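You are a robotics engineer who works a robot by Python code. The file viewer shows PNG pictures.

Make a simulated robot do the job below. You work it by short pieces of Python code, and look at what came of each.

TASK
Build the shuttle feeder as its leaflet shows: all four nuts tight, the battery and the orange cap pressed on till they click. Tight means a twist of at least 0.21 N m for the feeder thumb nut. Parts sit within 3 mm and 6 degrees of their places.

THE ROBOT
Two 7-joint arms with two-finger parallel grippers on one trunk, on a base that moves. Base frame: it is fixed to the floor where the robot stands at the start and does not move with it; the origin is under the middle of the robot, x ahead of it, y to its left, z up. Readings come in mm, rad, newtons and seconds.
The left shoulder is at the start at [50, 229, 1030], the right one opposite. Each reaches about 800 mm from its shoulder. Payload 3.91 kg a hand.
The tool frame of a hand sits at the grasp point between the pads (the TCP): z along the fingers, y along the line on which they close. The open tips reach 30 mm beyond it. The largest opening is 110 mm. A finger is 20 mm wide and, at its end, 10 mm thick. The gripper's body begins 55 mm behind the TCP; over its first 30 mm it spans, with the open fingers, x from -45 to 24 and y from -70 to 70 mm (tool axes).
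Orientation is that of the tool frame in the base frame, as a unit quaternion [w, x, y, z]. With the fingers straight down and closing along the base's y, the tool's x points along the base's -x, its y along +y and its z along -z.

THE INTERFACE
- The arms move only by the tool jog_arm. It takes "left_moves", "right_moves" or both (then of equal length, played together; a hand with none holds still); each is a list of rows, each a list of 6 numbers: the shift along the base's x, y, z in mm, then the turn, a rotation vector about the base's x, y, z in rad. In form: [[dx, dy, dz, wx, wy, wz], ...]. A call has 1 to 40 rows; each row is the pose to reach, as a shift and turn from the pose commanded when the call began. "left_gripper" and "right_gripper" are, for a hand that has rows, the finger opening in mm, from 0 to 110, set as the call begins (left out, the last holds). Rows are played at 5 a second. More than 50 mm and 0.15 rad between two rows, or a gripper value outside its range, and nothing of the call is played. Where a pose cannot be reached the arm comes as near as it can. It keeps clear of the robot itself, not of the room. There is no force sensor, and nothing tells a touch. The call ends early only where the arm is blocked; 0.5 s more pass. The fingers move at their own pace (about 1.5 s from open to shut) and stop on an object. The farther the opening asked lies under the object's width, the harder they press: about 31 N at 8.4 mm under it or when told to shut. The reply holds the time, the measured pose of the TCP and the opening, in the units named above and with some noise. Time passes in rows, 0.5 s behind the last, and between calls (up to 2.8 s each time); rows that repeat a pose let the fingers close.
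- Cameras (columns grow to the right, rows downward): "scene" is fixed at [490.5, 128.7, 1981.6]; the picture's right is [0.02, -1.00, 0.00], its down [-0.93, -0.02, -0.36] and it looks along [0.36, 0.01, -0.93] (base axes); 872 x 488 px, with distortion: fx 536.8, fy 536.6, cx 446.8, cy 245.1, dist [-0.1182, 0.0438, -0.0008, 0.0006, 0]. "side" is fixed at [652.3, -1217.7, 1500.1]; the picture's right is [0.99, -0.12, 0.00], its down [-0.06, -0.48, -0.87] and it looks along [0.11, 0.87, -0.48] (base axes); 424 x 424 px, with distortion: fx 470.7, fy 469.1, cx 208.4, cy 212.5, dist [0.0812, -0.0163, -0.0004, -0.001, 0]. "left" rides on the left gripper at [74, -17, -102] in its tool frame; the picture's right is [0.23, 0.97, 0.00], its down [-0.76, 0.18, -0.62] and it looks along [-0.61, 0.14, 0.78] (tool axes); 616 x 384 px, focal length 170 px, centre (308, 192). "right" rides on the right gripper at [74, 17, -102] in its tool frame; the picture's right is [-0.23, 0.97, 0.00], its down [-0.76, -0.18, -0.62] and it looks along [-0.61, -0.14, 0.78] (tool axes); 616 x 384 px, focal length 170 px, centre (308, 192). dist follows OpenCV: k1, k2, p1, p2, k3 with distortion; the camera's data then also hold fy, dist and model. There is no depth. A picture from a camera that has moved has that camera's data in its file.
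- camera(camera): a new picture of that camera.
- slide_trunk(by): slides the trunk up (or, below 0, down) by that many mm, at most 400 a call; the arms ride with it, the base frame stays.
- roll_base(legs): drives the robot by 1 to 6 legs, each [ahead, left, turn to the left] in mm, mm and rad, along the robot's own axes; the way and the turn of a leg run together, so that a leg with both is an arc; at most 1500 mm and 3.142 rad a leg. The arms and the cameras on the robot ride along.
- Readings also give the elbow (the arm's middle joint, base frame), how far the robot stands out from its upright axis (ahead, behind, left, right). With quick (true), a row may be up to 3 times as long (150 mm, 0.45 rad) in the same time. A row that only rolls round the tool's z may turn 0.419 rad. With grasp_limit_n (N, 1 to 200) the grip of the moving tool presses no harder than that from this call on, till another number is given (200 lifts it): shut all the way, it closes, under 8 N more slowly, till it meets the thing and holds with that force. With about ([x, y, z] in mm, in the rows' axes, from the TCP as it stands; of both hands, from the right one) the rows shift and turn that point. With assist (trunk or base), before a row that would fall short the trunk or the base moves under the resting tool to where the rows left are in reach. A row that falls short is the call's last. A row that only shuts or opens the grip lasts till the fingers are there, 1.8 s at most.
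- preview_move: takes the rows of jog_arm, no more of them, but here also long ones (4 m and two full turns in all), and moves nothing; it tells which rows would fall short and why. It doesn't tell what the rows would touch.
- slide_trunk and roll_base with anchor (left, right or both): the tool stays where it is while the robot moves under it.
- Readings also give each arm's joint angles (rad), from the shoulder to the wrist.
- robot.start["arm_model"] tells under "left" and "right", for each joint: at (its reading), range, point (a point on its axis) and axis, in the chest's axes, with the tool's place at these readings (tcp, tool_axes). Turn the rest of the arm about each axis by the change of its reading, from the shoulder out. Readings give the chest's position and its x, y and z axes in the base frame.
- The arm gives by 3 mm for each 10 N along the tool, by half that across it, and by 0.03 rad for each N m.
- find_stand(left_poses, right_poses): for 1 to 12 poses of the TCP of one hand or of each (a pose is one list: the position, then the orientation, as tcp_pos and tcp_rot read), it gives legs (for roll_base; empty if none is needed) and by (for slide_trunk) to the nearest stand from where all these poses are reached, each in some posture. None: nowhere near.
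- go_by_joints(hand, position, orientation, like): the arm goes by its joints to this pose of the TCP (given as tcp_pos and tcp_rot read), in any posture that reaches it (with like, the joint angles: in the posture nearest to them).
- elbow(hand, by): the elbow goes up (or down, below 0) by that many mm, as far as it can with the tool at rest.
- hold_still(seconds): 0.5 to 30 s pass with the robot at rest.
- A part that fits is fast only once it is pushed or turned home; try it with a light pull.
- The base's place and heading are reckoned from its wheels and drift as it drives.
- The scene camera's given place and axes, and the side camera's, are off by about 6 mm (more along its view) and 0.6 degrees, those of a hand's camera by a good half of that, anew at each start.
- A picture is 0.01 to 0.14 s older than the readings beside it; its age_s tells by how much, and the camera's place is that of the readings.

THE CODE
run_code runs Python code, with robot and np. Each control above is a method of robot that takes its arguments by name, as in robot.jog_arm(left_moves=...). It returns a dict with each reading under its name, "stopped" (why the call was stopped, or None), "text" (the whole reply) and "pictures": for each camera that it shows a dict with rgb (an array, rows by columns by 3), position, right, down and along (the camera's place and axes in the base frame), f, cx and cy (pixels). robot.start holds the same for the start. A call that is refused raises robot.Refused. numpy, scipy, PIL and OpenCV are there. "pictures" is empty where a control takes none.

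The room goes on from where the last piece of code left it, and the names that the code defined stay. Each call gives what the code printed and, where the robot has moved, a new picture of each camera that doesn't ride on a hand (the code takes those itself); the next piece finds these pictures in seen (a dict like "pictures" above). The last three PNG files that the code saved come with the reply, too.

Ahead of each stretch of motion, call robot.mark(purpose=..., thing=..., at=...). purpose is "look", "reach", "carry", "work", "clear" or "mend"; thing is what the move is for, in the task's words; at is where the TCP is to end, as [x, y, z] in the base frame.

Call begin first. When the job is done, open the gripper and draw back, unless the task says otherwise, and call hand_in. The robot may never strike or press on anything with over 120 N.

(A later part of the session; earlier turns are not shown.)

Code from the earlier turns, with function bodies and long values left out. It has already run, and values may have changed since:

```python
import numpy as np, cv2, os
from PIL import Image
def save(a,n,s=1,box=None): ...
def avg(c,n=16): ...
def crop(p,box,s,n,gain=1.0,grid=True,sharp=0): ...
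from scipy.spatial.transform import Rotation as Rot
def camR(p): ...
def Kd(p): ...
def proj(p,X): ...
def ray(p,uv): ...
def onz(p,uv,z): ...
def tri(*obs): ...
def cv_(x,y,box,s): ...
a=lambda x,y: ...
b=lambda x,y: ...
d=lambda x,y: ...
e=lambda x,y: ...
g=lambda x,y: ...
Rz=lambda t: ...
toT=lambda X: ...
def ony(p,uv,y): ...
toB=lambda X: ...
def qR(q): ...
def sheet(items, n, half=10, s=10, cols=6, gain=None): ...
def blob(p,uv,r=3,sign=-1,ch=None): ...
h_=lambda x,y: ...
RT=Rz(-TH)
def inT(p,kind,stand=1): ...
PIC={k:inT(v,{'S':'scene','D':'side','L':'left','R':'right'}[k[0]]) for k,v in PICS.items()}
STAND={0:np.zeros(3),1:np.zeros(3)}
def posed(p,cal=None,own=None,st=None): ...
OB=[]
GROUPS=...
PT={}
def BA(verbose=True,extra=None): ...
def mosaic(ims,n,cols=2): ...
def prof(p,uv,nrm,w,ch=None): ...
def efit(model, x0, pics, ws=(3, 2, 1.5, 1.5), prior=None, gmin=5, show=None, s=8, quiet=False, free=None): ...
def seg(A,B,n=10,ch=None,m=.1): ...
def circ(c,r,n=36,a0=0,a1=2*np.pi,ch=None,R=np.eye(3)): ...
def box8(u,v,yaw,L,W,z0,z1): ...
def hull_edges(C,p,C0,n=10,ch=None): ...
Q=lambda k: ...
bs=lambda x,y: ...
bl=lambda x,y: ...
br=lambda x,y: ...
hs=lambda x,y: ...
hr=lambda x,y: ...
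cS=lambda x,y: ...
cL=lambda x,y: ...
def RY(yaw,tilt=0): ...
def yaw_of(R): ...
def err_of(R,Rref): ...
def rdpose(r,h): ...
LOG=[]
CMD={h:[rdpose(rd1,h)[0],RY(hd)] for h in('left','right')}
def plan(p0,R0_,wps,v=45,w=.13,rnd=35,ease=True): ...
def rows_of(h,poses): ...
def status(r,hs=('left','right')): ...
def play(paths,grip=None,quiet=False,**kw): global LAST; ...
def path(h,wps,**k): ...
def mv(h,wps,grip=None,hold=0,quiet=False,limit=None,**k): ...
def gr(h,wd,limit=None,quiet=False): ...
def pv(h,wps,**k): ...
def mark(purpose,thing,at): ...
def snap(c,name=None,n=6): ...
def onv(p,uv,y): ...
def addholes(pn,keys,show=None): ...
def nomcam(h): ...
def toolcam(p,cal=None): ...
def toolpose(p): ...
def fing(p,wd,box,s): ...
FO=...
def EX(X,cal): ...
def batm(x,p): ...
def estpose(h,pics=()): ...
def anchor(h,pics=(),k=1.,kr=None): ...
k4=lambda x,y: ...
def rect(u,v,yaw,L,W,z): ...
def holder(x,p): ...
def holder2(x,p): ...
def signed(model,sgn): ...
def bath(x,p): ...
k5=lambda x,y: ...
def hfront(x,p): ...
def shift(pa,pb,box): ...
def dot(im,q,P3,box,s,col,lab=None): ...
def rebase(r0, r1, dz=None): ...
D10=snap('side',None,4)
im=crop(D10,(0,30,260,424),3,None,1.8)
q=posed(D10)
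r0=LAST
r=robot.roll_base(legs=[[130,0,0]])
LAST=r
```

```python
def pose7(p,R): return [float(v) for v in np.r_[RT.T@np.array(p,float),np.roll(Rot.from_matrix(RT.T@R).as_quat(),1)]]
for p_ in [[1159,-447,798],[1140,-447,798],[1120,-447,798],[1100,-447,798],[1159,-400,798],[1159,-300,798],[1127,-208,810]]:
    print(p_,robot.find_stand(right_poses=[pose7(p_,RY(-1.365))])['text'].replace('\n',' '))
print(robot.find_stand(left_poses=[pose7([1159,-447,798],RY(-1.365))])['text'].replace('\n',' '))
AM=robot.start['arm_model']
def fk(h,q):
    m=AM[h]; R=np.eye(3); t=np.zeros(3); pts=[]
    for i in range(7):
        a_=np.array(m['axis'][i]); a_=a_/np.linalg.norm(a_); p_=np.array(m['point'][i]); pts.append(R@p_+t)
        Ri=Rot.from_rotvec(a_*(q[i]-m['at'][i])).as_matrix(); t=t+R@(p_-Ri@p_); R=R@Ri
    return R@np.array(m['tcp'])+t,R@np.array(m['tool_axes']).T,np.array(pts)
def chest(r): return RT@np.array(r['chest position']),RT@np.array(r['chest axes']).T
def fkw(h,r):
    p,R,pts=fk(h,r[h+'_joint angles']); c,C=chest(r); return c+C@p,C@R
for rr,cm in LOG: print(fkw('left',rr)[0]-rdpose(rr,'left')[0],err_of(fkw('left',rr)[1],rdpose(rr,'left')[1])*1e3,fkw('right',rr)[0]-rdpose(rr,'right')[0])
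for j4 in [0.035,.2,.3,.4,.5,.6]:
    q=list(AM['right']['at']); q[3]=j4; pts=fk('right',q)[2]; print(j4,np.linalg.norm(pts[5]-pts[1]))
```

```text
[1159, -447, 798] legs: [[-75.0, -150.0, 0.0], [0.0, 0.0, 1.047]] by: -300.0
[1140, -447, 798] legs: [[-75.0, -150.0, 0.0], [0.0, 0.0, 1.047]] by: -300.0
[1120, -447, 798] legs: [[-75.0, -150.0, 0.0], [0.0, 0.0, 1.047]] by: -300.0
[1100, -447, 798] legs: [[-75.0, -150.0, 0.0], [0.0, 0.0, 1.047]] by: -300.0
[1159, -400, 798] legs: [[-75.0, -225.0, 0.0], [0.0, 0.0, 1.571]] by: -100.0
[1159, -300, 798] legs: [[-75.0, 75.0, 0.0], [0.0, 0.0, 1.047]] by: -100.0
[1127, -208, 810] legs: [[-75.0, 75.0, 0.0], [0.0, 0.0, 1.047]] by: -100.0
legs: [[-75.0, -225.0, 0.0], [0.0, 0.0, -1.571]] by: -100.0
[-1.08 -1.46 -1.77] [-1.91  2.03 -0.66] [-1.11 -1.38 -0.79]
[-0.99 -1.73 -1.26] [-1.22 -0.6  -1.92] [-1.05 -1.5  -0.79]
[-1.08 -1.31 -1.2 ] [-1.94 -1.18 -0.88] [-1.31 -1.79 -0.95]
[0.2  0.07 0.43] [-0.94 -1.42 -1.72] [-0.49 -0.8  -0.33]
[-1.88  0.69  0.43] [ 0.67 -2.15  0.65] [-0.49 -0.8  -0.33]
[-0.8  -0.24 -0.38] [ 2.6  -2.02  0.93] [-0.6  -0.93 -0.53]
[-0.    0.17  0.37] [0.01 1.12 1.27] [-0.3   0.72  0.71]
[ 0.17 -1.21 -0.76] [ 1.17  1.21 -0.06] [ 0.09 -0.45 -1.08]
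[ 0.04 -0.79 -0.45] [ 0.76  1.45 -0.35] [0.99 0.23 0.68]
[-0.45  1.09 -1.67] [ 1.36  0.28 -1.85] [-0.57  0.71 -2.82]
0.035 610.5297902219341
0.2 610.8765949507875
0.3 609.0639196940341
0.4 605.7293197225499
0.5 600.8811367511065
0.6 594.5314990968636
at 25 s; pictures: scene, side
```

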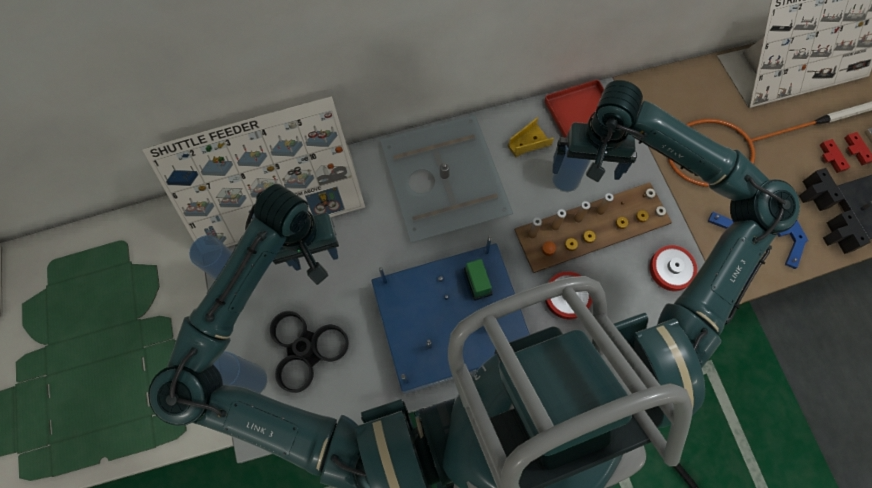

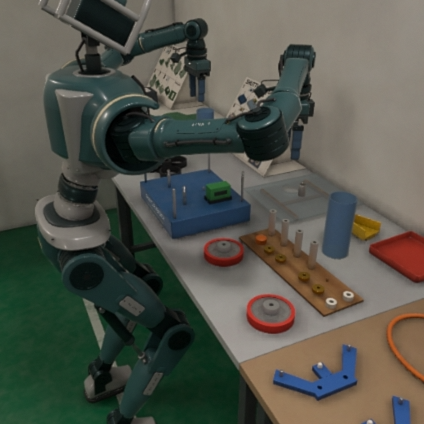

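```python
def drive(u,v,hd_):
    global LAST
    r0=LAST; c,C=chest(r0); h0=np.arctan2(C[1,0],C[0,0]); th=hd_-h0
    leg=Rz(-th/2)@Rz(-h0)@np.array([u-c[0],v-c[1],0])/np.sinc(th/2/np.pi); print('leg',leg,th)
    r=robot.roll_base(legs=[[float(leg[0]),float(leg[1]),float(th)]]); LAST=r; rebase(r0,r); status(r); c,C=chest(r); print('heading',np.arctan2(C[1,0],C[0,0]))
mark('reach','chute',[946,-176,1088])
drive(428,-200,0.62)
CUR=3; STAND[3]=np.zeros(3)
snap('right','R11')
pv('right',[([1159,-447,975],RY(-1.3)),([1159,-447,880],RY(-1.365)),([1159,-447,798],None)])
crop(PIC['R11'],(0,0,616,260),2.4,'a.png',1.4)
```

```text
leg [-49.49 -26.95   0.  ] 0.5966512958262278
L pos [ 864.26  129.45 1083.6 ] d [ 0.4  -0.83 -1.5 ] yaw 0.054 rerr [-4.7 -5.4 -2.7] w 59.9 J [1.843, 0.97, -1.466, 1.838, 1.815, -1.841, 0.883] elb [ 653.  329. 1188.]
R pos [ 913.94 -408.15 1089.3 ] d [ 0.22 -0.24  0.13] yaw -0.344 rerr [-0.   1.2 -1.1] w 109.9 J [1.923, 1.007, -1.562, 1.789, -1.311, 1.826, -1.901] elb [ 717. -622. 1198.]
t 27.9 chest [ 460.66 -161.19 1135.3 ] stopped stopped in leg 1: the robot was blocked (the scanner: something stands in the base's way); the commanded pose is now the measured one
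heading 0.0803911243077456
right hand would fall short: row 8, 9, 10, 11, 12, 13 (row 8: the arm is stretched; short by 16.0 mm and 0.052 rad; no clear posture reaches the last pose from here; it does with the base 100.0 mm ahead and 0.0 to the left; with assist the robot looks for a place from which the rows are in reach)
at 28 s; pictures: scene, side, a.png
```

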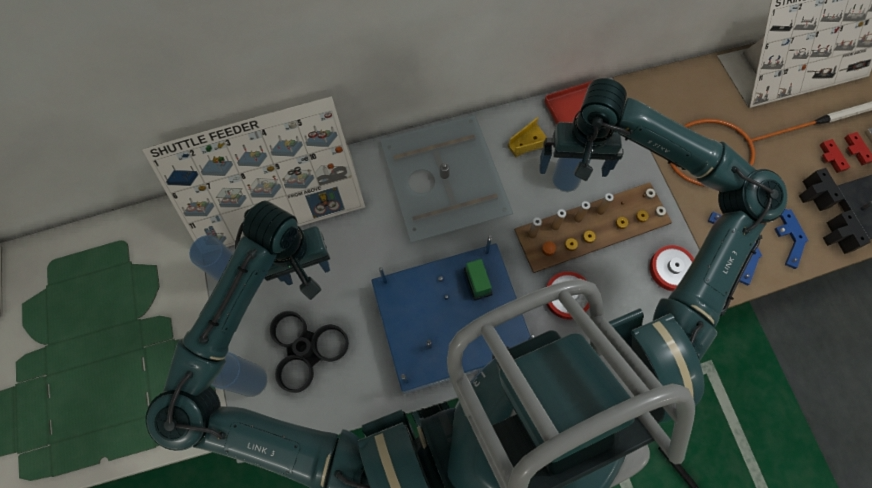

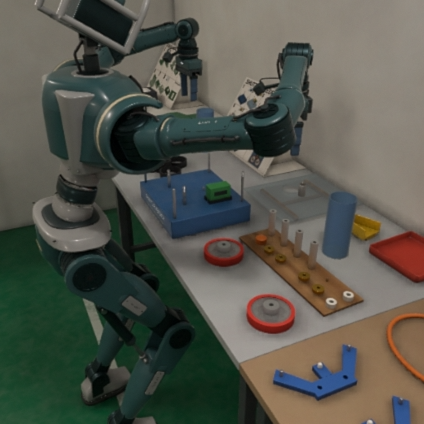

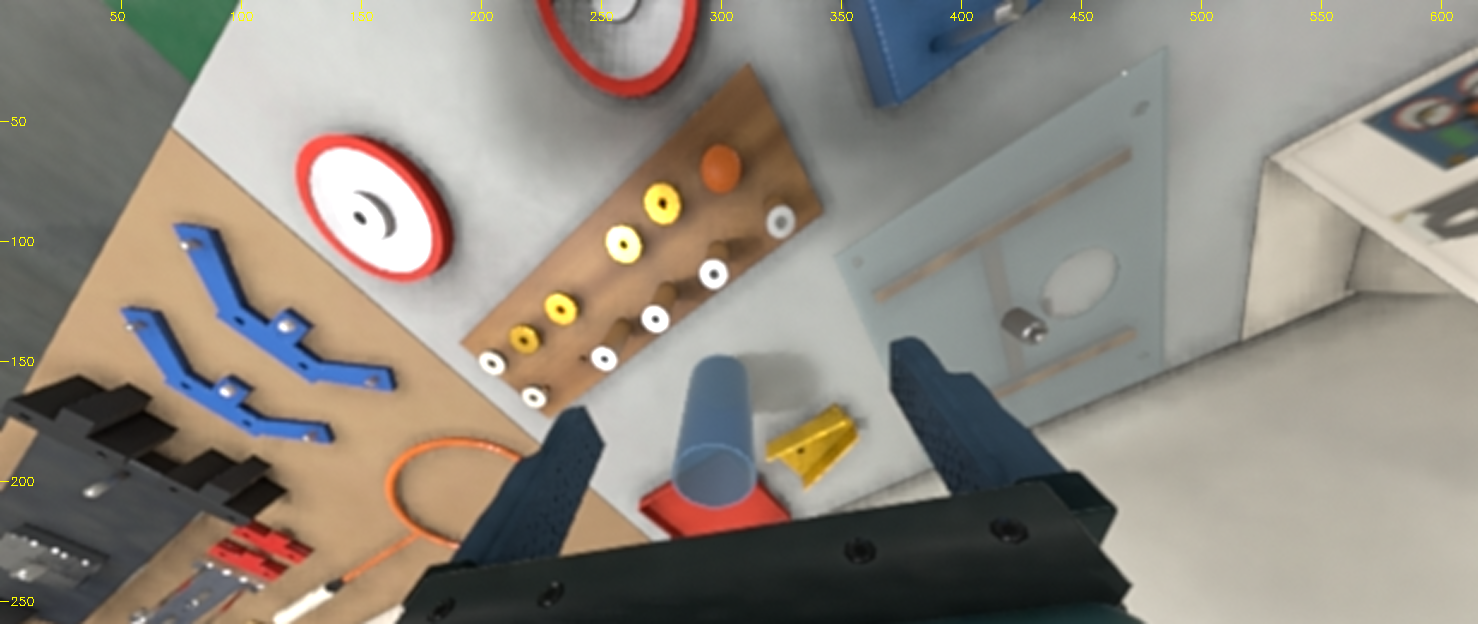

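```python
def drive(*wps):
    global LAST
    r0=LAST; c,C=chest(r0); h0=np.arctan2(C[1,0],C[0,0]); legs=[]
    for u,v,hd_ in wps:
        th=hd_-h0; leg=Rz(-th/2)@Rz(-h0)@np.array([u-c[0],v-c[1],0])/np.sinc(th/2/np.pi); legs.append([float(leg[0]),float(leg[1]),float(th)]); c=[u,v]; h0=hd_
    print('legs',legs)
    r=robot.roll_base(legs=legs); LAST=r; rebase(r0,r); status(r); c,C=chest(r); print('heading',np.arctan2(C[1,0],C[0,0]))
mark('reach','chute',[925,-150,1088])
drive((408,-190,0.2),(408,-220,0.70))
CUR=4; STAND[4]=np.zeros(3)
snap('right','R12')
pv('right',[([1159,-447,975],RY(-1.3)),([1159,-447,880],RY(-1.365)),([1159,-447,798],None)])
crop(PIC['R12'],(0,0,616,260),2.4,'a.png',1.4)
```

```text
legs [[-56.20434056741171, -21.183450861009614, 0.11960887569225441], [-13.185890458923962, -27.296868198852867, 0.49999999999999994]]
L pos [ 679.11  213.13 1084.6 ] d [ 0.4  -0.83 -1.5 ] yaw 0.420 rerr [-1.8 -4.1 -2.7] w 59.9 J [1.843, 0.97, -1.466, 1.838, 1.815, -1.841, 0.883] elb [ 413.  323. 1186.]
R pos [ 920.07 -271.54 1088.9 ] d [ 0.22 -0.24  0.13] yaw 0.026 rerr [ 2.2  2.4 -1.1] w 109.9 J [1.923, 1.007, -1.562, 1.789, -1.311, 1.826, -1.901] elb [ 814. -539. 1197.]
t 33.4 chest [ 407.42 -204.43 1134.8 ] stopped stopped in leg 2: the robot was blocked (the scanner: something stands in the base's way); the commanded pose is now the measured one
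heading 0.44794037412347976
right hand would fall short: row 14, 15, 16 (row 14: the arm is stretched; short by 41.0 mm and 0.017 rad; the last pose is in reach with the trunk moved by -100.0 mm; with assist the robot looks for a place from which the rows are in reach)
at 33 s; pictures: scene, side, a.png
```

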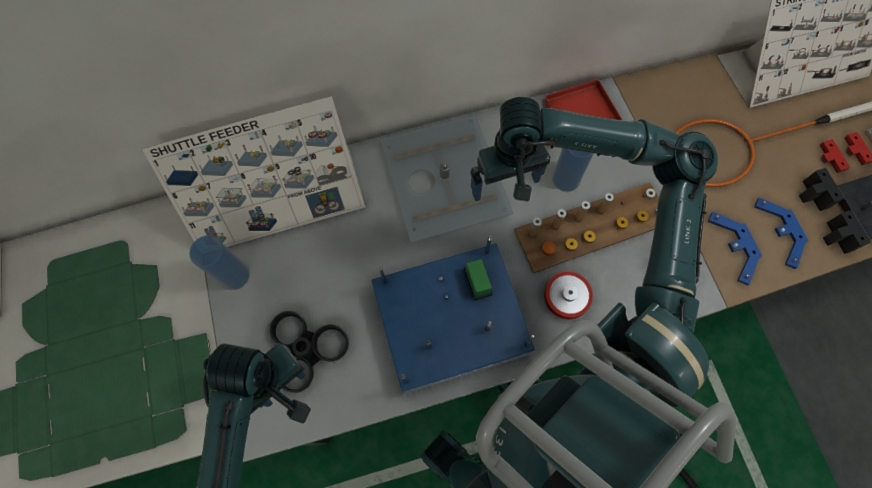

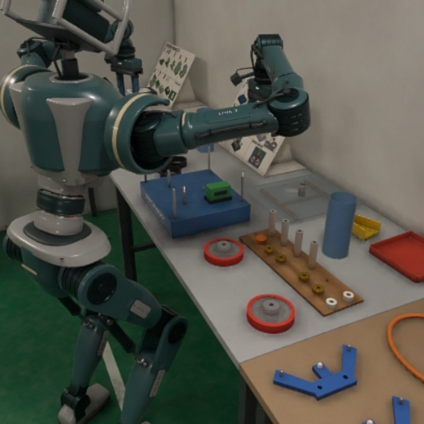

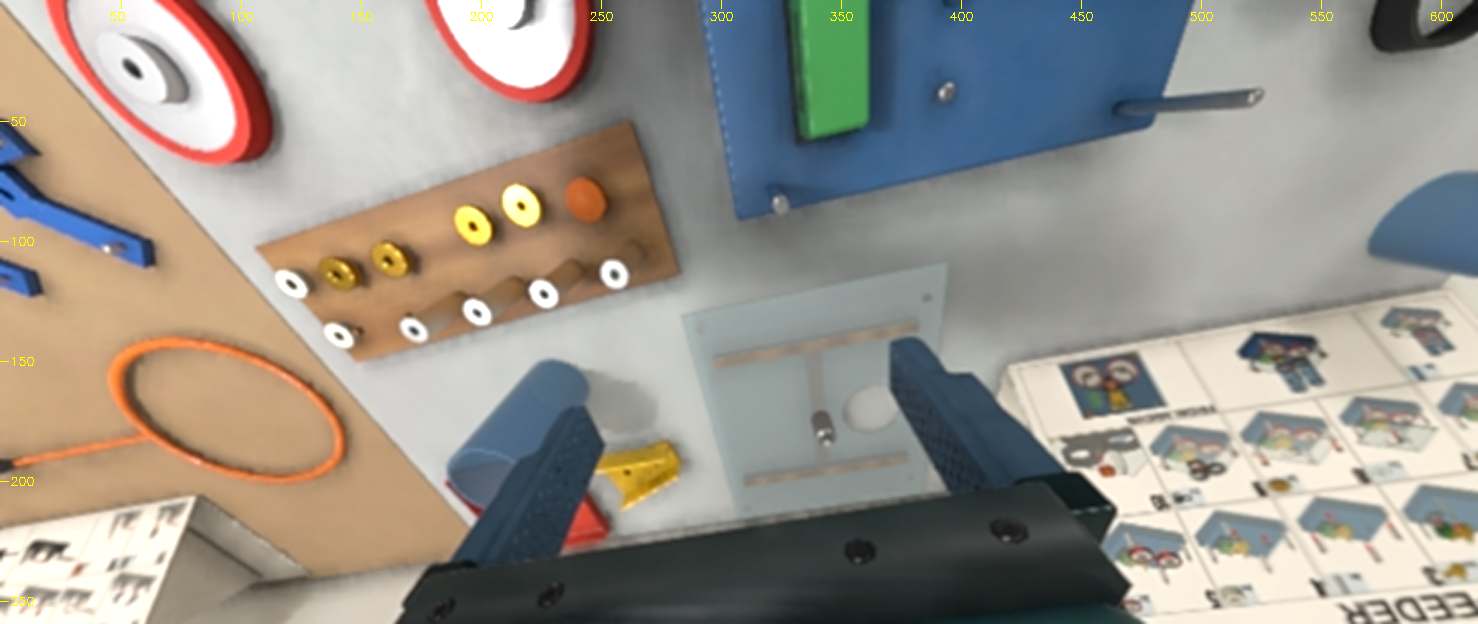

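```python
ALLH=['wh2','n1','n2','n3','n4','sp1','sp2','sp3','sp4','w1','w2']
addholes('R10',[k for k in ALLH if k!='w1']); addholes('R11',ALLH); addholes('R12',ALLH,'c.png')
for k,pn,xy in [('cBR','R12',(737,220)),('cBL','R12',(1150,128)),('dk3','R12',(683,315)),('dk4','R12',(948,263)),('bd1','R12',(681,274)),('bd2','R12',(630,121)),('bd3','R12',(254,246)),('pinB','R12',(947,92)),
 ('cBR','R11',(899,105)),('dk3','R11',(834,257)),('dk4','R11',(1166,46)),('tFR','R11',(172,127)),('tFR','R10',(216,161)),('dk3','R10',(862,243)),
 ('cBL','L10',(646,248)),('dk3','L10',(222,224)),('dk4','L10',(532,298)),('pinF','L10',(403,28)),('pinB','L10',(421,120)),('bd1','L10',(228,178)),('carhub','L10',(907,172)),
 ('cBL','L9',(612,364)),('dk3','L9',(134,326)),('dk4','L9',(493,395)),('pinF','L9',(305,146)),('pinB','L9',(338,242)),('carhub','L9',(916,283))]: OB.append([k,pn,np.array(h_(*xy)),.6])
BA(False,EX)
def tube(x,p):
    u,v,r,z1=x[:4]; c=p['position'][:2]-[u,v]; a0=np.arctan2(c[1],c[0]); da=np.arccos(min(1,r/np.linalg.norm(c))); o=[circ([u,v,z1],r,24,a0+da,a0+2*np.pi-da)]
    for sg in(-1,1):
        e_=np.array([u+r*np.cos(a0+sg*da),v+r*np.sin(a0+sg*da)]); o.append(seg(np.r_[e_,757],np.r_[e_,z1],10))
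    o.append(circ([u,v,757],r,10,a0-da*.8,a0+da*.8)); return o
t3=efit(tube,[1037,-505,33,925],[Q('S0'),Q('D0'),Q('R10'),Q('R11')],show='a.png')
tq=toolcam(PIC['R12'])
def onx(p,uv,x):
    v=ray(p,uv); return p['position']+v*(x-p['position'][0])/v[0]
for xy in [(440,566),(1043,482),(403,612),(1116,512),(1130,587)]: print(onx(tq,h_(*xy),24))
mosaic([crop(PIC['R10'],(325,155,380,210),11,None,1.2,sharp=.5),crop(PIC['R11'],(312,158,367,213),11,None,1.2,sharp=.5),crop(PIC['L10'],(35,135,120,185),7,None,1.2,sharp=.5),crop(PIC['R12'],(240,170,295,220),11,None,1.2,sharp=.5)],'b.png')
```

```text
scene [-6.01 -3.48  7.83  6.07 -3.46 -5.05] [3.54 4.54 1.72 3.72 2.8  1.44]
side [ 3.89  8.19  4.38 -0.8  -0.65  0.89] [3.7  4.53 3.8  3.11 2.65 3.26]
left [ 1.22 -2.96  0.46  4.44  0.54  3.81] [0.32 0.4  0.5  2.34 1.71 1.37]
right [ 1.46  0.49  1.32  1.78 -4.55  4.65] [0.36 0.45 0.55 2.37 1.64 1.44]
stand {0: array([ 1.59,  0.57, -2.28]), 1: array([0., 0., 0.]), 2: array([0.34, 0.41, 0.66]), 3: array([0.3, 0.8, 3.2]), 4: array([-0.55,  0.88,  5.11])} cost 73.7 535
fit [1034.732, -505.451, 35.617, 925.446] sd [0.16 0.13 0.12 0.26] n 216 med px 0.18
[ 24.   -49.47 -54.06]
[ 24.    52.62 -56.4 ]
[ 24.   -50.52 -63.24]
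[ 24.    57.6  -63.56]
[ 24.    52.17 -74.06]
at 33 s; pictures: c.png, a.png, b.png
```

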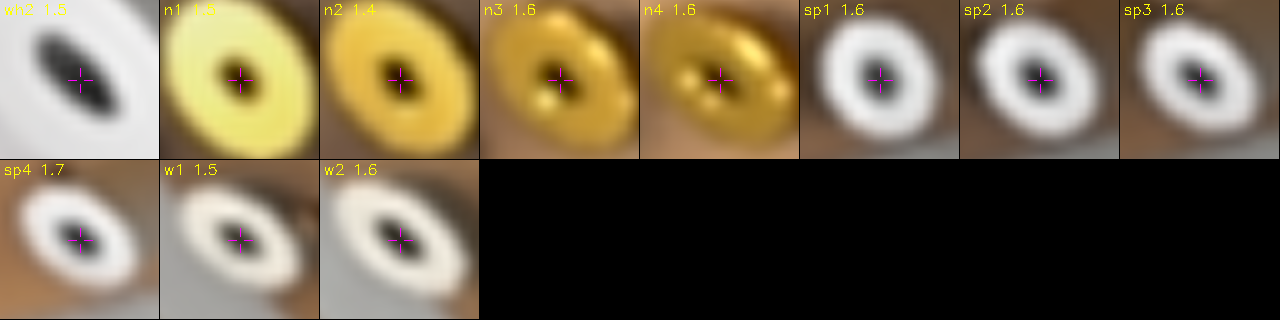

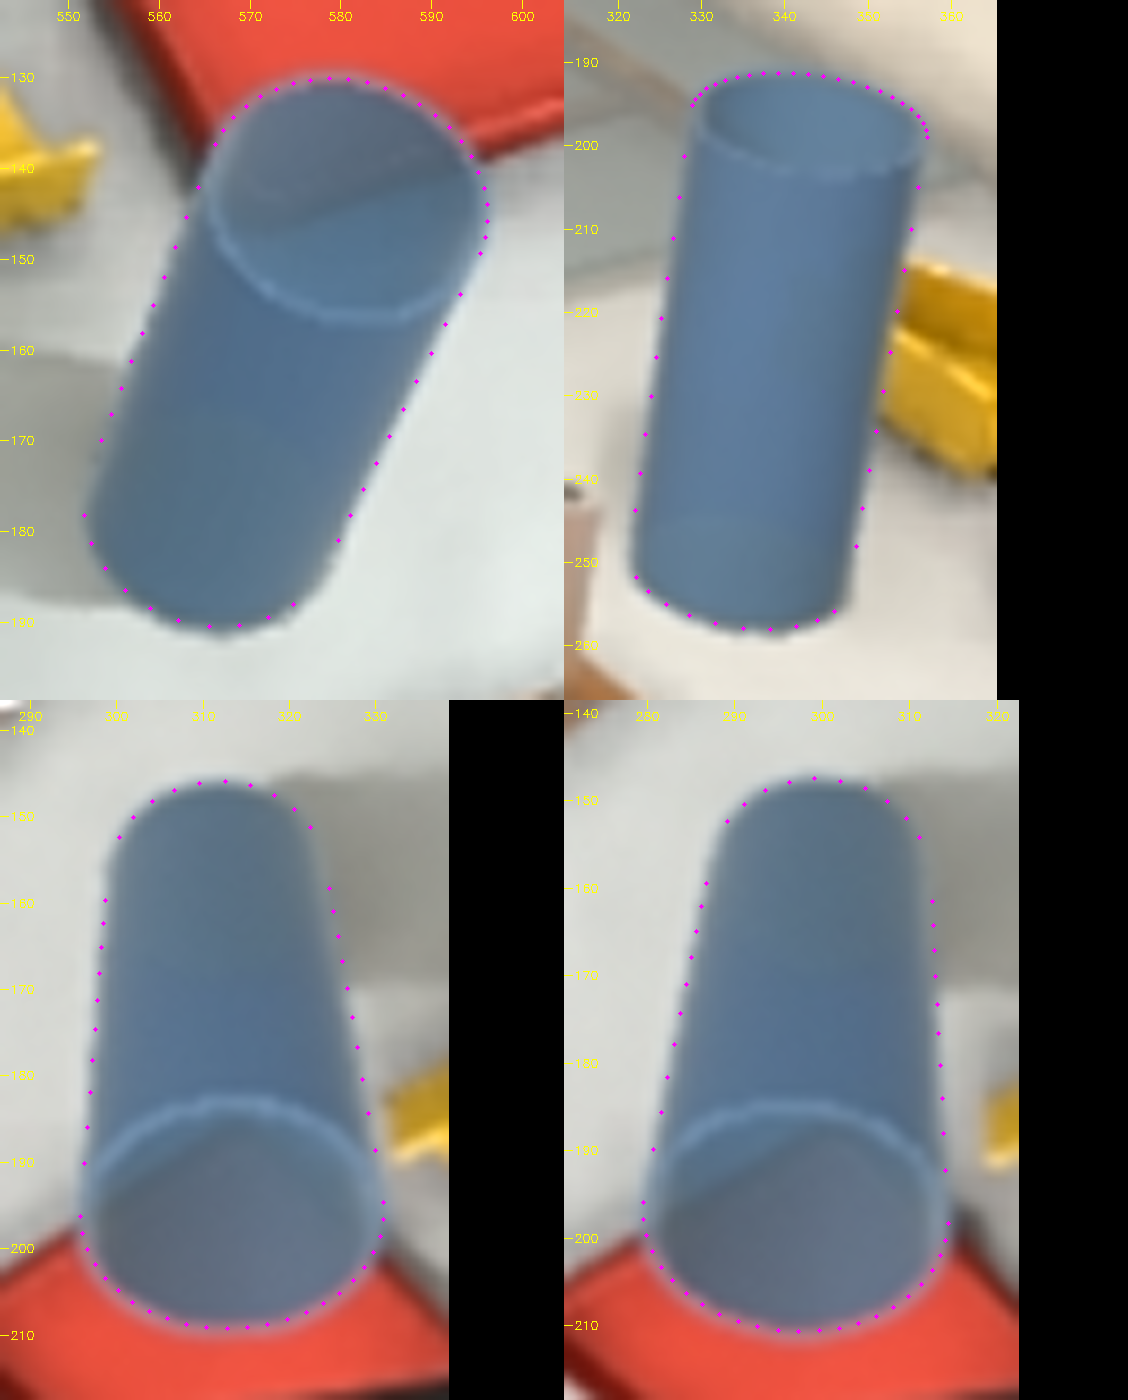

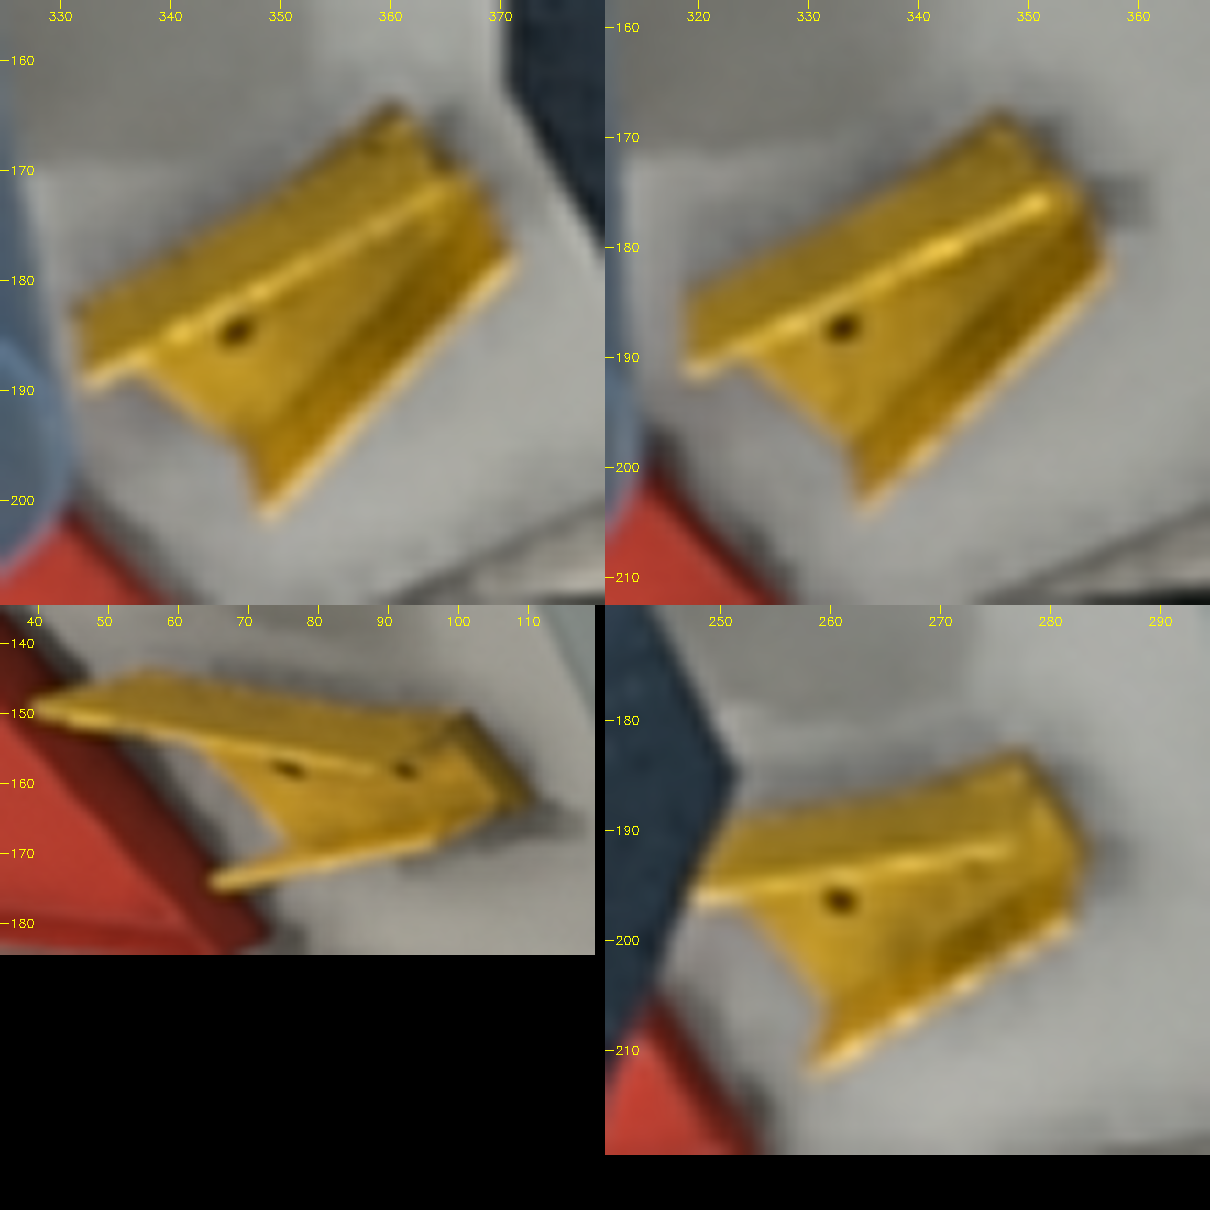

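```python
r10=lambda x,y:cv_(x,y,(325,155),11); r11=lambda x,y:cv_(x-605,y,(312,158),11); l10=lambda x,y:cv_(x,y-605,(35,135),7); r12=lambda x,y:cv_(x-605,y-605,(240,170),11)
CH={}
for n_,ob in {'nw':[('S0',cS(668,340)),('L1',cL(843,108)),('R10',r10(88,386)),('R11',r11(690,373)),('L10',l10(35,707))],
 'nn':[('S0',cS(220,452)),('L1',cL(1320,208)),('R10',r10(455,188)),('R11',r11(1048,200)),('L10',l10(378,773)),('R12',r12(1012,850))],
 'fw':[('S0',cS(478,92)),('L1',cL(1090,358)),('R10',r10(267,518)),('R11',r11(865,508)),('L10',l10(212,883)),('R12',r12(815,1072))],
 'fn':[('S0',cS(150,347)),('L1',cL(1400,305)),('R10',r10(512,262)),('R11',r11(1110,272)),('L10',l10(440,842)),('R12',r12(1073,920))],
 'H2':[('S0',cS(446,333)),('L1',cL(1197,205)),('R10',r10(236,332)),('R11',r11(842,328)),('L10',l10(288,769)),('R12',r12(840,902))],
 'H1':[('S0',cS(277,417)),('L1',cL(1355,212)),('L10',l10(404,770))]}.items():
    CH[n_],e_=tri(*[(Q(k),uv) for k,uv in ob]); print(n_,CH[n_],e_)
wd=CH['nw']-CH['nn']; print('wall heading',np.arctan2(wd[1],wd[0]),'axis',np.arctan2(*(CH['H2']-CH['H1'])[1::-1]),np.linalg.norm(CH['H2']-CH['H1']))
def w2r(p,R=None,st=None):
    s=STAND[CUR if st is None else st]; c0=np.array([405,-160,0.]); Qm=Rz(-s[2]); pr=Qm@(np.array(p,float)-c0-np.r_[s[:2],0])+c0
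    return pr if R is None else (pr,Qm@R)
def r2w(p,R):
    s=STAND[CUR]; c0=np.array([405,-160,0.]); Qm=Rz(s[2]); return Qm@(np.array(p,float)-c0)+c0+np.r_[s[:2],0],Qm@R
RT0=RT.copy()
# from here on all poses are kept in the registered table frame
def rdpose(r,h): return r2w(RT@np.array(r[h+'_tcp_pos'],float), RT@qR(r[h+'_tcp_rot']))
def rows_of(h,poses):
    p0,R0_=CMD[h]; M=RT.T@Rz(-STAND[CUR][2]); return [[float(v) for v in np.r_[M@(p-p0),M@err_of(R,R0_)]] for p,R in poses]
for h in CMD: CMD[h]=list(rdpose(LAST,h))
anchor('right',[PIC['R12']]); 
yw=np.arctan2(wd[1],wd[0]); Rg=RY(yw,.40)
pv('right',[([1100,-420,985],RY(yw+.2,.35)),([1133,-425,890],Rg),([1133,-447,806],None)])
```

```text
nw [1132.72 -501.77  800.24] [0.2, 0.5, 0.4, 0.1, 0.3]
nn [1133.91 -399.89  799.8 ] [0.3, 0.6, 0.5, 0.1, 0.1, 0.5]
fw [1200.61 -483.87  802.59] [0.3, 0.2, 0.4, 0.2, 0.5, 0.6]
fn [1163.5  -395.19  797.94] [0.2, 0.6, 0.5, 0.2, 0.1, 0.7]
H2 [1162.66 -467.39  772.24] [0.3, 0.2, 0.2, 0.2, 0.4, 0.2]
H1 [1153.02 -423.76  772.87] [0.2, 0.2, 0.1]
wall heading -1.5824995098867762 axis -1.3534369973571723 44.683949428751504
anchor right [ 0.57 -0.41  0.38] [-0.49 -0.66 -0.92]
every row is in reach
at 33 s; pictures: scene, side
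```

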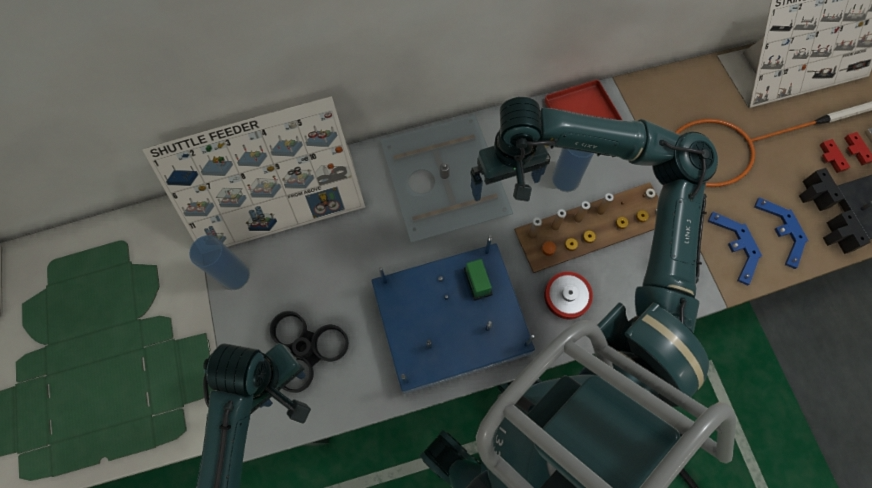

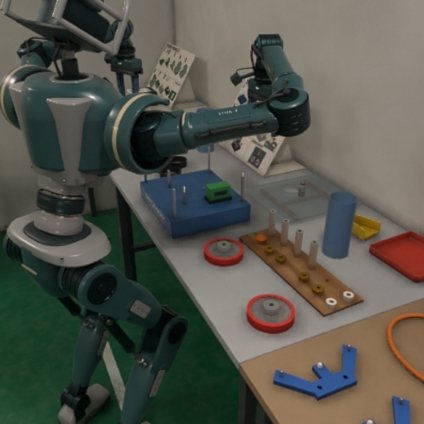

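```python
mark('reach','chute',[1133.3,-443,807])
mv('right',[([1110,-400,975],RY(yw+.15,.36)),([1133.3,-428,868],Rg)],grip=28,rnd=60)
snap('right','R13')
crop(PIC['R13'],(0,0,616,260),2.4,'a.png',1.3)
crop(PIC['R13'],(250,80,410,220),7,'b.png',1.3)
```

```text
R pos [1132.29 -427.59  867.  ] d [-1.01  0.41 -1.  ] yaw -1.584 rerr [ 1.3  0.  -1.2] w 27.8 J [1.478, 0.71, -1.803, 0.667, -1.751, 1.506, -1.108] elb [ 856. -452. 1109.]
t 37.0 chest [ 406.37 -203.78 1134.8 ] stopped None
at 37 s; pictures: scene, side, a.png, b.png
```

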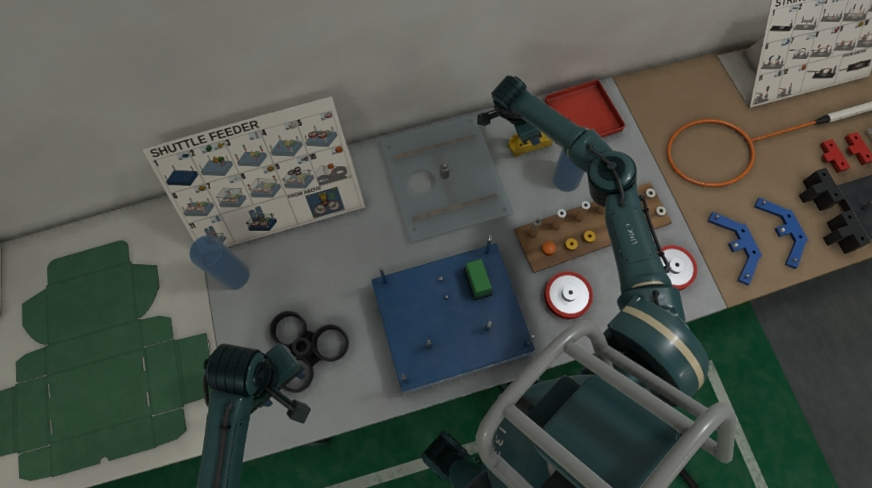

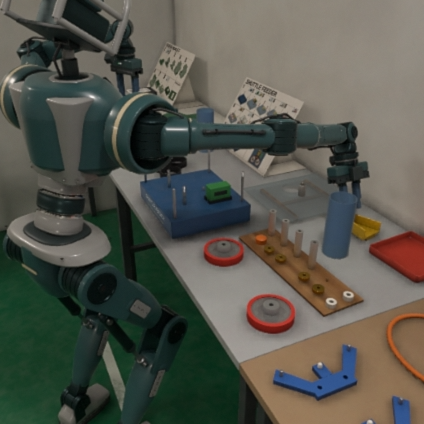

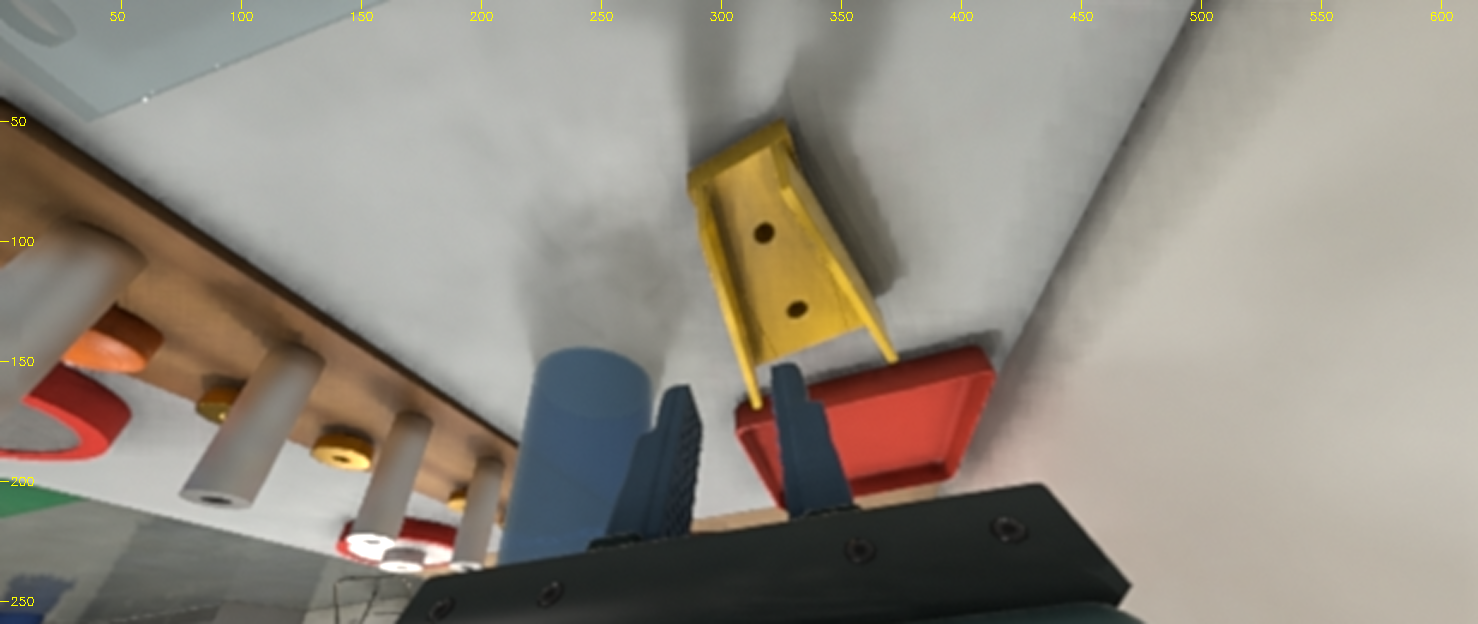

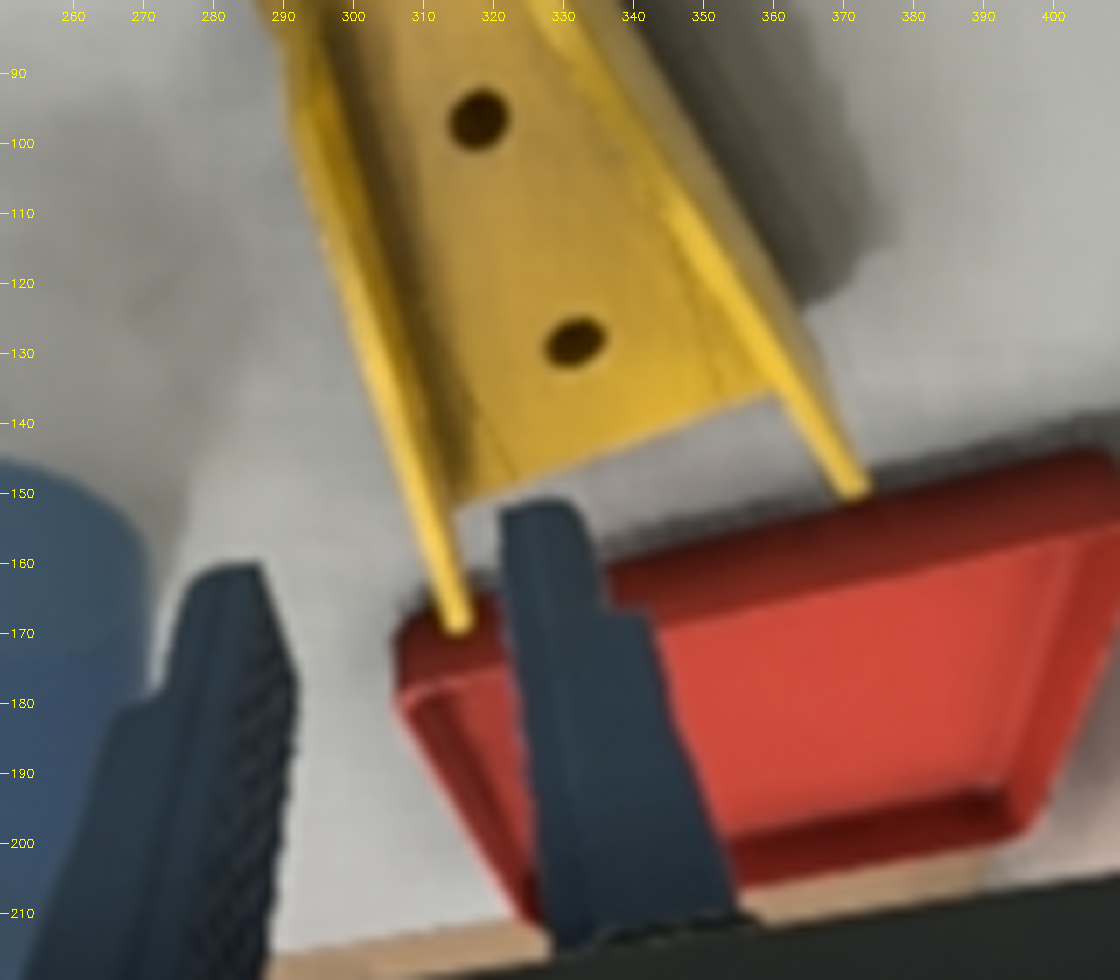

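```python
k13=lambda x,y:cv_(x,y,(250,80),7)
p=PIC['R13']
OB.append(['chH2','R13',blob(p,k13(575,342),7),.25]); OB.append(['chH1','R13',blob(p,k13(479,120),7),.25])
for pn,uv in [('R10',r10(236,332)),('R11',r11(842,328)),('R12',r12(840,902)),('L10',l10(288,769))]: OB.append(['chH2',pn,blob(PIC[pn],uv,2.5),.4])
for pn,uv in [('S0',cS(277,417)),('L1',cL(1355,212)),('L10',l10(404,770))]: OB.append(['chH1',pn,np.array(uv),.5])
OB.append(['sp2','R13',blob(p,h_(215,499),6),.6]); OB.append(['sp3','R13',blob(p,h_(373,541),3.5),.5]); OB.append(['n3','R13',blob(p,h_(345,459),3.5),.5]); OB.append(['dk3','R13',np.array(h_(88,120)),1.])
FO+=[('right',(10,-14,30),k13(261,563)),('right',(10,14,30),k13(499,508)),('right',(-10,-14,30),k13(299,688))]
GROUPS.append(['chH1','chH2'])
BA(False,EX)
print(PT['chH1'],PT['chH2'],np.linalg.norm(PT['chH1']-PT['chH2']))
q=Q('R13')
for xy in [(459,630),(296,115),(400,440),(857,493),(540,10)]: print(onz(q,k13(*xy),800))
efit(lambda x,p:[circ([x[0],x[1],PT['chH1'][2]],x[2],24),circ([x[3],x[4],PT['chH1'][2]],x[5],24)],[*PT['chH1'][:2],4,*PT['chH2'][:2],5],[q])
print(toolpose(p)[0],err_of(toolpose(p)[1],Rg)*1e3)
```

```text
scene [-4.62  0.99  8.52  2.31 -2.32 -5.88] [3.28 3.96 1.63 3.23 2.58 1.38]
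side [ 2.47  7.69  6.21 -0.74 -1.67  1.61] [3.64 4.47 3.39 3.09 2.62 3.17]
left [ 1.17 -3.05  0.31  5.38  0.34  4.06] [0.3  0.4  0.49 2.26 1.5  1.31]
right [ 1.47 -0.16  1.18  4.29 -4.59  3.52] [0.31 0.37 0.49 2.04 1.46 1.37]
stand {0: array([ 1.57,  0.61, -2.31]), 1: array([0., 0., 0.]), 2: array([0.05, 0.47, 0.64]), 3: array([-0.17,  1.  ,  3.21]), 4: array([-0.46,  0.35,  7.54])} cost 383.5 575
  res sp2 R13 [-0.48 -2.12]
  res sp3 R13 [1.28 3.16]
  res n3 R13 [51.77 19.17]
  res dk3 R13 [ 0.1  -3.31]
[1154.89 -425.48  771.75] [1164.36 -468.17  771.76] 43.72490772842989
[1134.97 -503.71  800.  ]
[1134.47 -401.02  800.  ]
[1134.89 -453.19  800.  ]
[1205.86 -487.77  800.  ]
[1162.84 -396.91  800.  ]
fit [1154.889, -425.606, 4.156, 1164.502, -468.564, 4.958] sd [0.09 0.1  0.06 0.12 0.14 0.09] n 48 med px 0.06
[1133.72 -427.85  867.86] [-2.18  0.88  5.18]
at 37 s; pictures: none, as the robot has not moved
```

```python
OB[:]=[o for o in OB if not(o[1]=='R13' and o[0] in('n3','sp2','sp3','dk3'))]
BA(False,EX)
q=Q('R13'); print(PT['chH1'],PT['chH2'],np.linalg.norm(PT['chH1']-PT['chH2']))
W_=np.array([onz(q,k13(*xy),800) for xy in [(459,630),(296,115),(400,440)]]); print(W_)
yw=np.arctan2(*(W_[0]-W_[1])[1::-1]); print(yw)
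anchor('right',[PIC['R13']])
Rg=RY(yw,.4); ug=W_[2][0]
mv('right',[([ug,-441,830],Rg,30),([ug,-443,807],None,15)])
snap('right','R14'); crop(PIC['R14'],(240,60,420,240),6,'a.png',1.3)
```

```text
scene [-6.92 -2.11  7.94  4.93 -4.23 -5.45] [3.41 3.98 1.66 3.25 2.69 1.38]
side [ 3.29  8.01  3.86 -0.7  -1.01  0.87] [3.66 4.49 3.57 3.1  2.63 3.18]
left [ 1.3  -3.    0.49  4.72  1.12  3.68] [0.29 0.4  0.49 2.28 1.48 1.31]
right [ 1.56  0.16  1.25  2.56 -3.87  4.42] [0.32 0.37 0.5  2.   1.54 1.39]
stand {0: array([ 1.62,  0.88, -2.34]), 1: array([0., 0., 0.]), 2: array([0.35, 0.39, 0.63]), 3: array([0.2 , 0.75, 3.38]), 4: array([-0.77,  1.3 ,  5.95])} cost 82.2 567
[1153.43 -424.9   772.54] [1162.82 -467.41  772.54] 43.54024591195408
[[1133.3  -503.43  800.  ]
 [1133.04 -401.04  800.  ]
 [1133.34 -453.11  800.  ]]
-1.5682642078625082
anchor right [-0.99  0.55 -0.46] [-0.56  0.51  1.59]
R pos [1133.35 -443.15  806.6 ] d [ 0.01 -0.15 -0.4 ] yaw -1.573 rerr [-1.9 -0.3 -4.3] w 27.8 J [1.346, 0.637, -1.789, 0.476, -1.73, 1.381, -1.192] elb [ 852. -429. 1071.]
t 38.5 chest [ 406.31 -203.97 1134.7 ] stopped None
at 38 s; pictures: scene, side, a.png
```

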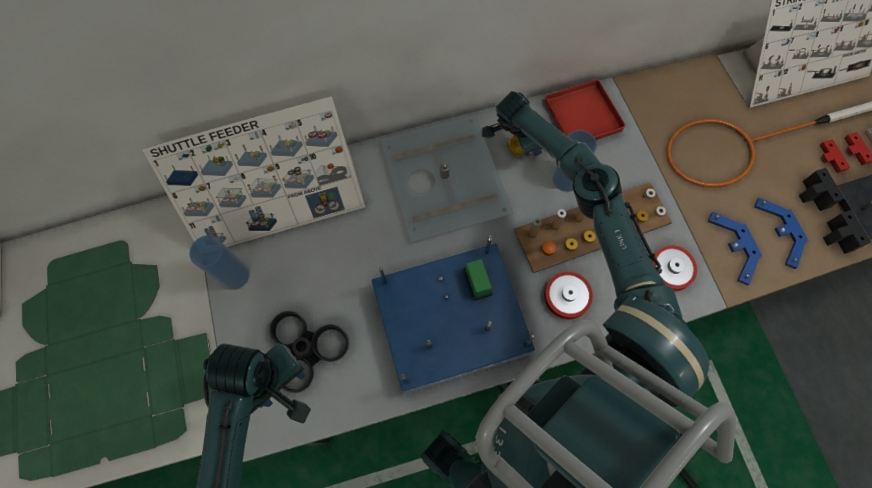

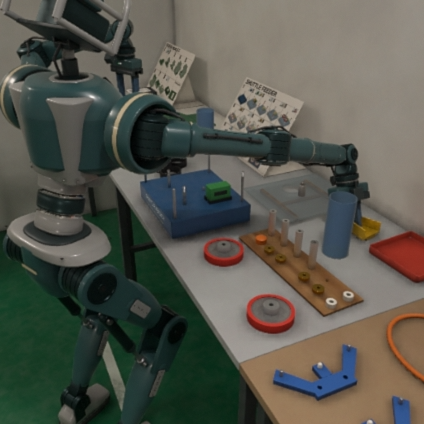

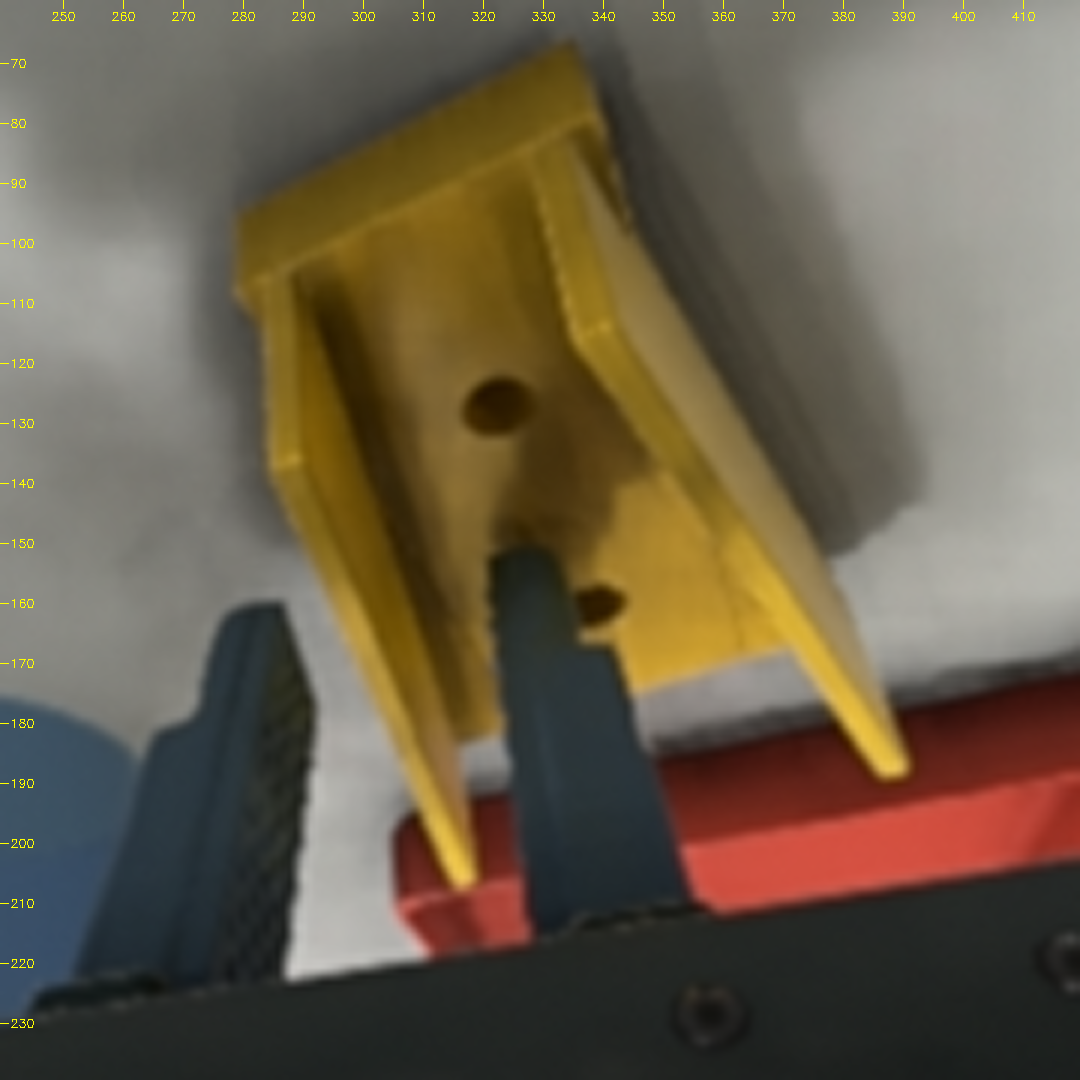

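```python
gr('right',0)
snap('right','R15'); crop(PIC['R15'],(240,60,420,240),6,'a.png',1.3)
k14=lambda x,y:cv_(x,y,(240,60),6)
for pn in ['R14','R15']:
    q=Q(pn); print(toolpose(PIC[pn])[0])
    efit(lambda x,p:[circ([x[0],x[1],772.5],x[2],24),circ([x[3],x[4],772.5],x[5],24)],[*PT['chH1'][:2],4.15,*PT['chH2'][:2],4.95],[q],prior=[9,9,.1,9,9,.1])
```

```text
R pos [1133.38 -443.05  806.5 ] d [ 0.04 -0.05 -0.5 ] yaw -1.573 rerr [-1.9 -0.3 -4.3] w 3.3 J [1.344, 0.637, -1.789, 0.476, -1.73, 1.379, -1.192] elb [ 852. -429. 1071.]
t 39.2 chest [ 406.34 -203.87 1134.7 ] stopped None
[1134.17 -442.72  807.49]
fit [1153.89, -424.444, 4.258, 1163.247, -466.82, 4.93] sd [0.08 0.08 0.06 0.16 0.14 0.09] n 45 med px 0.07
[1134.24 -442.62  807.39]
fit [1153.911, -424.196, 4.199, 1163.065, -466.57, 4.933] sd [0.1  0.1  0.06 0.1  0.13 0.06] n 48 med px 0.1
at 39 s; pictures: scene, side, a.png
```

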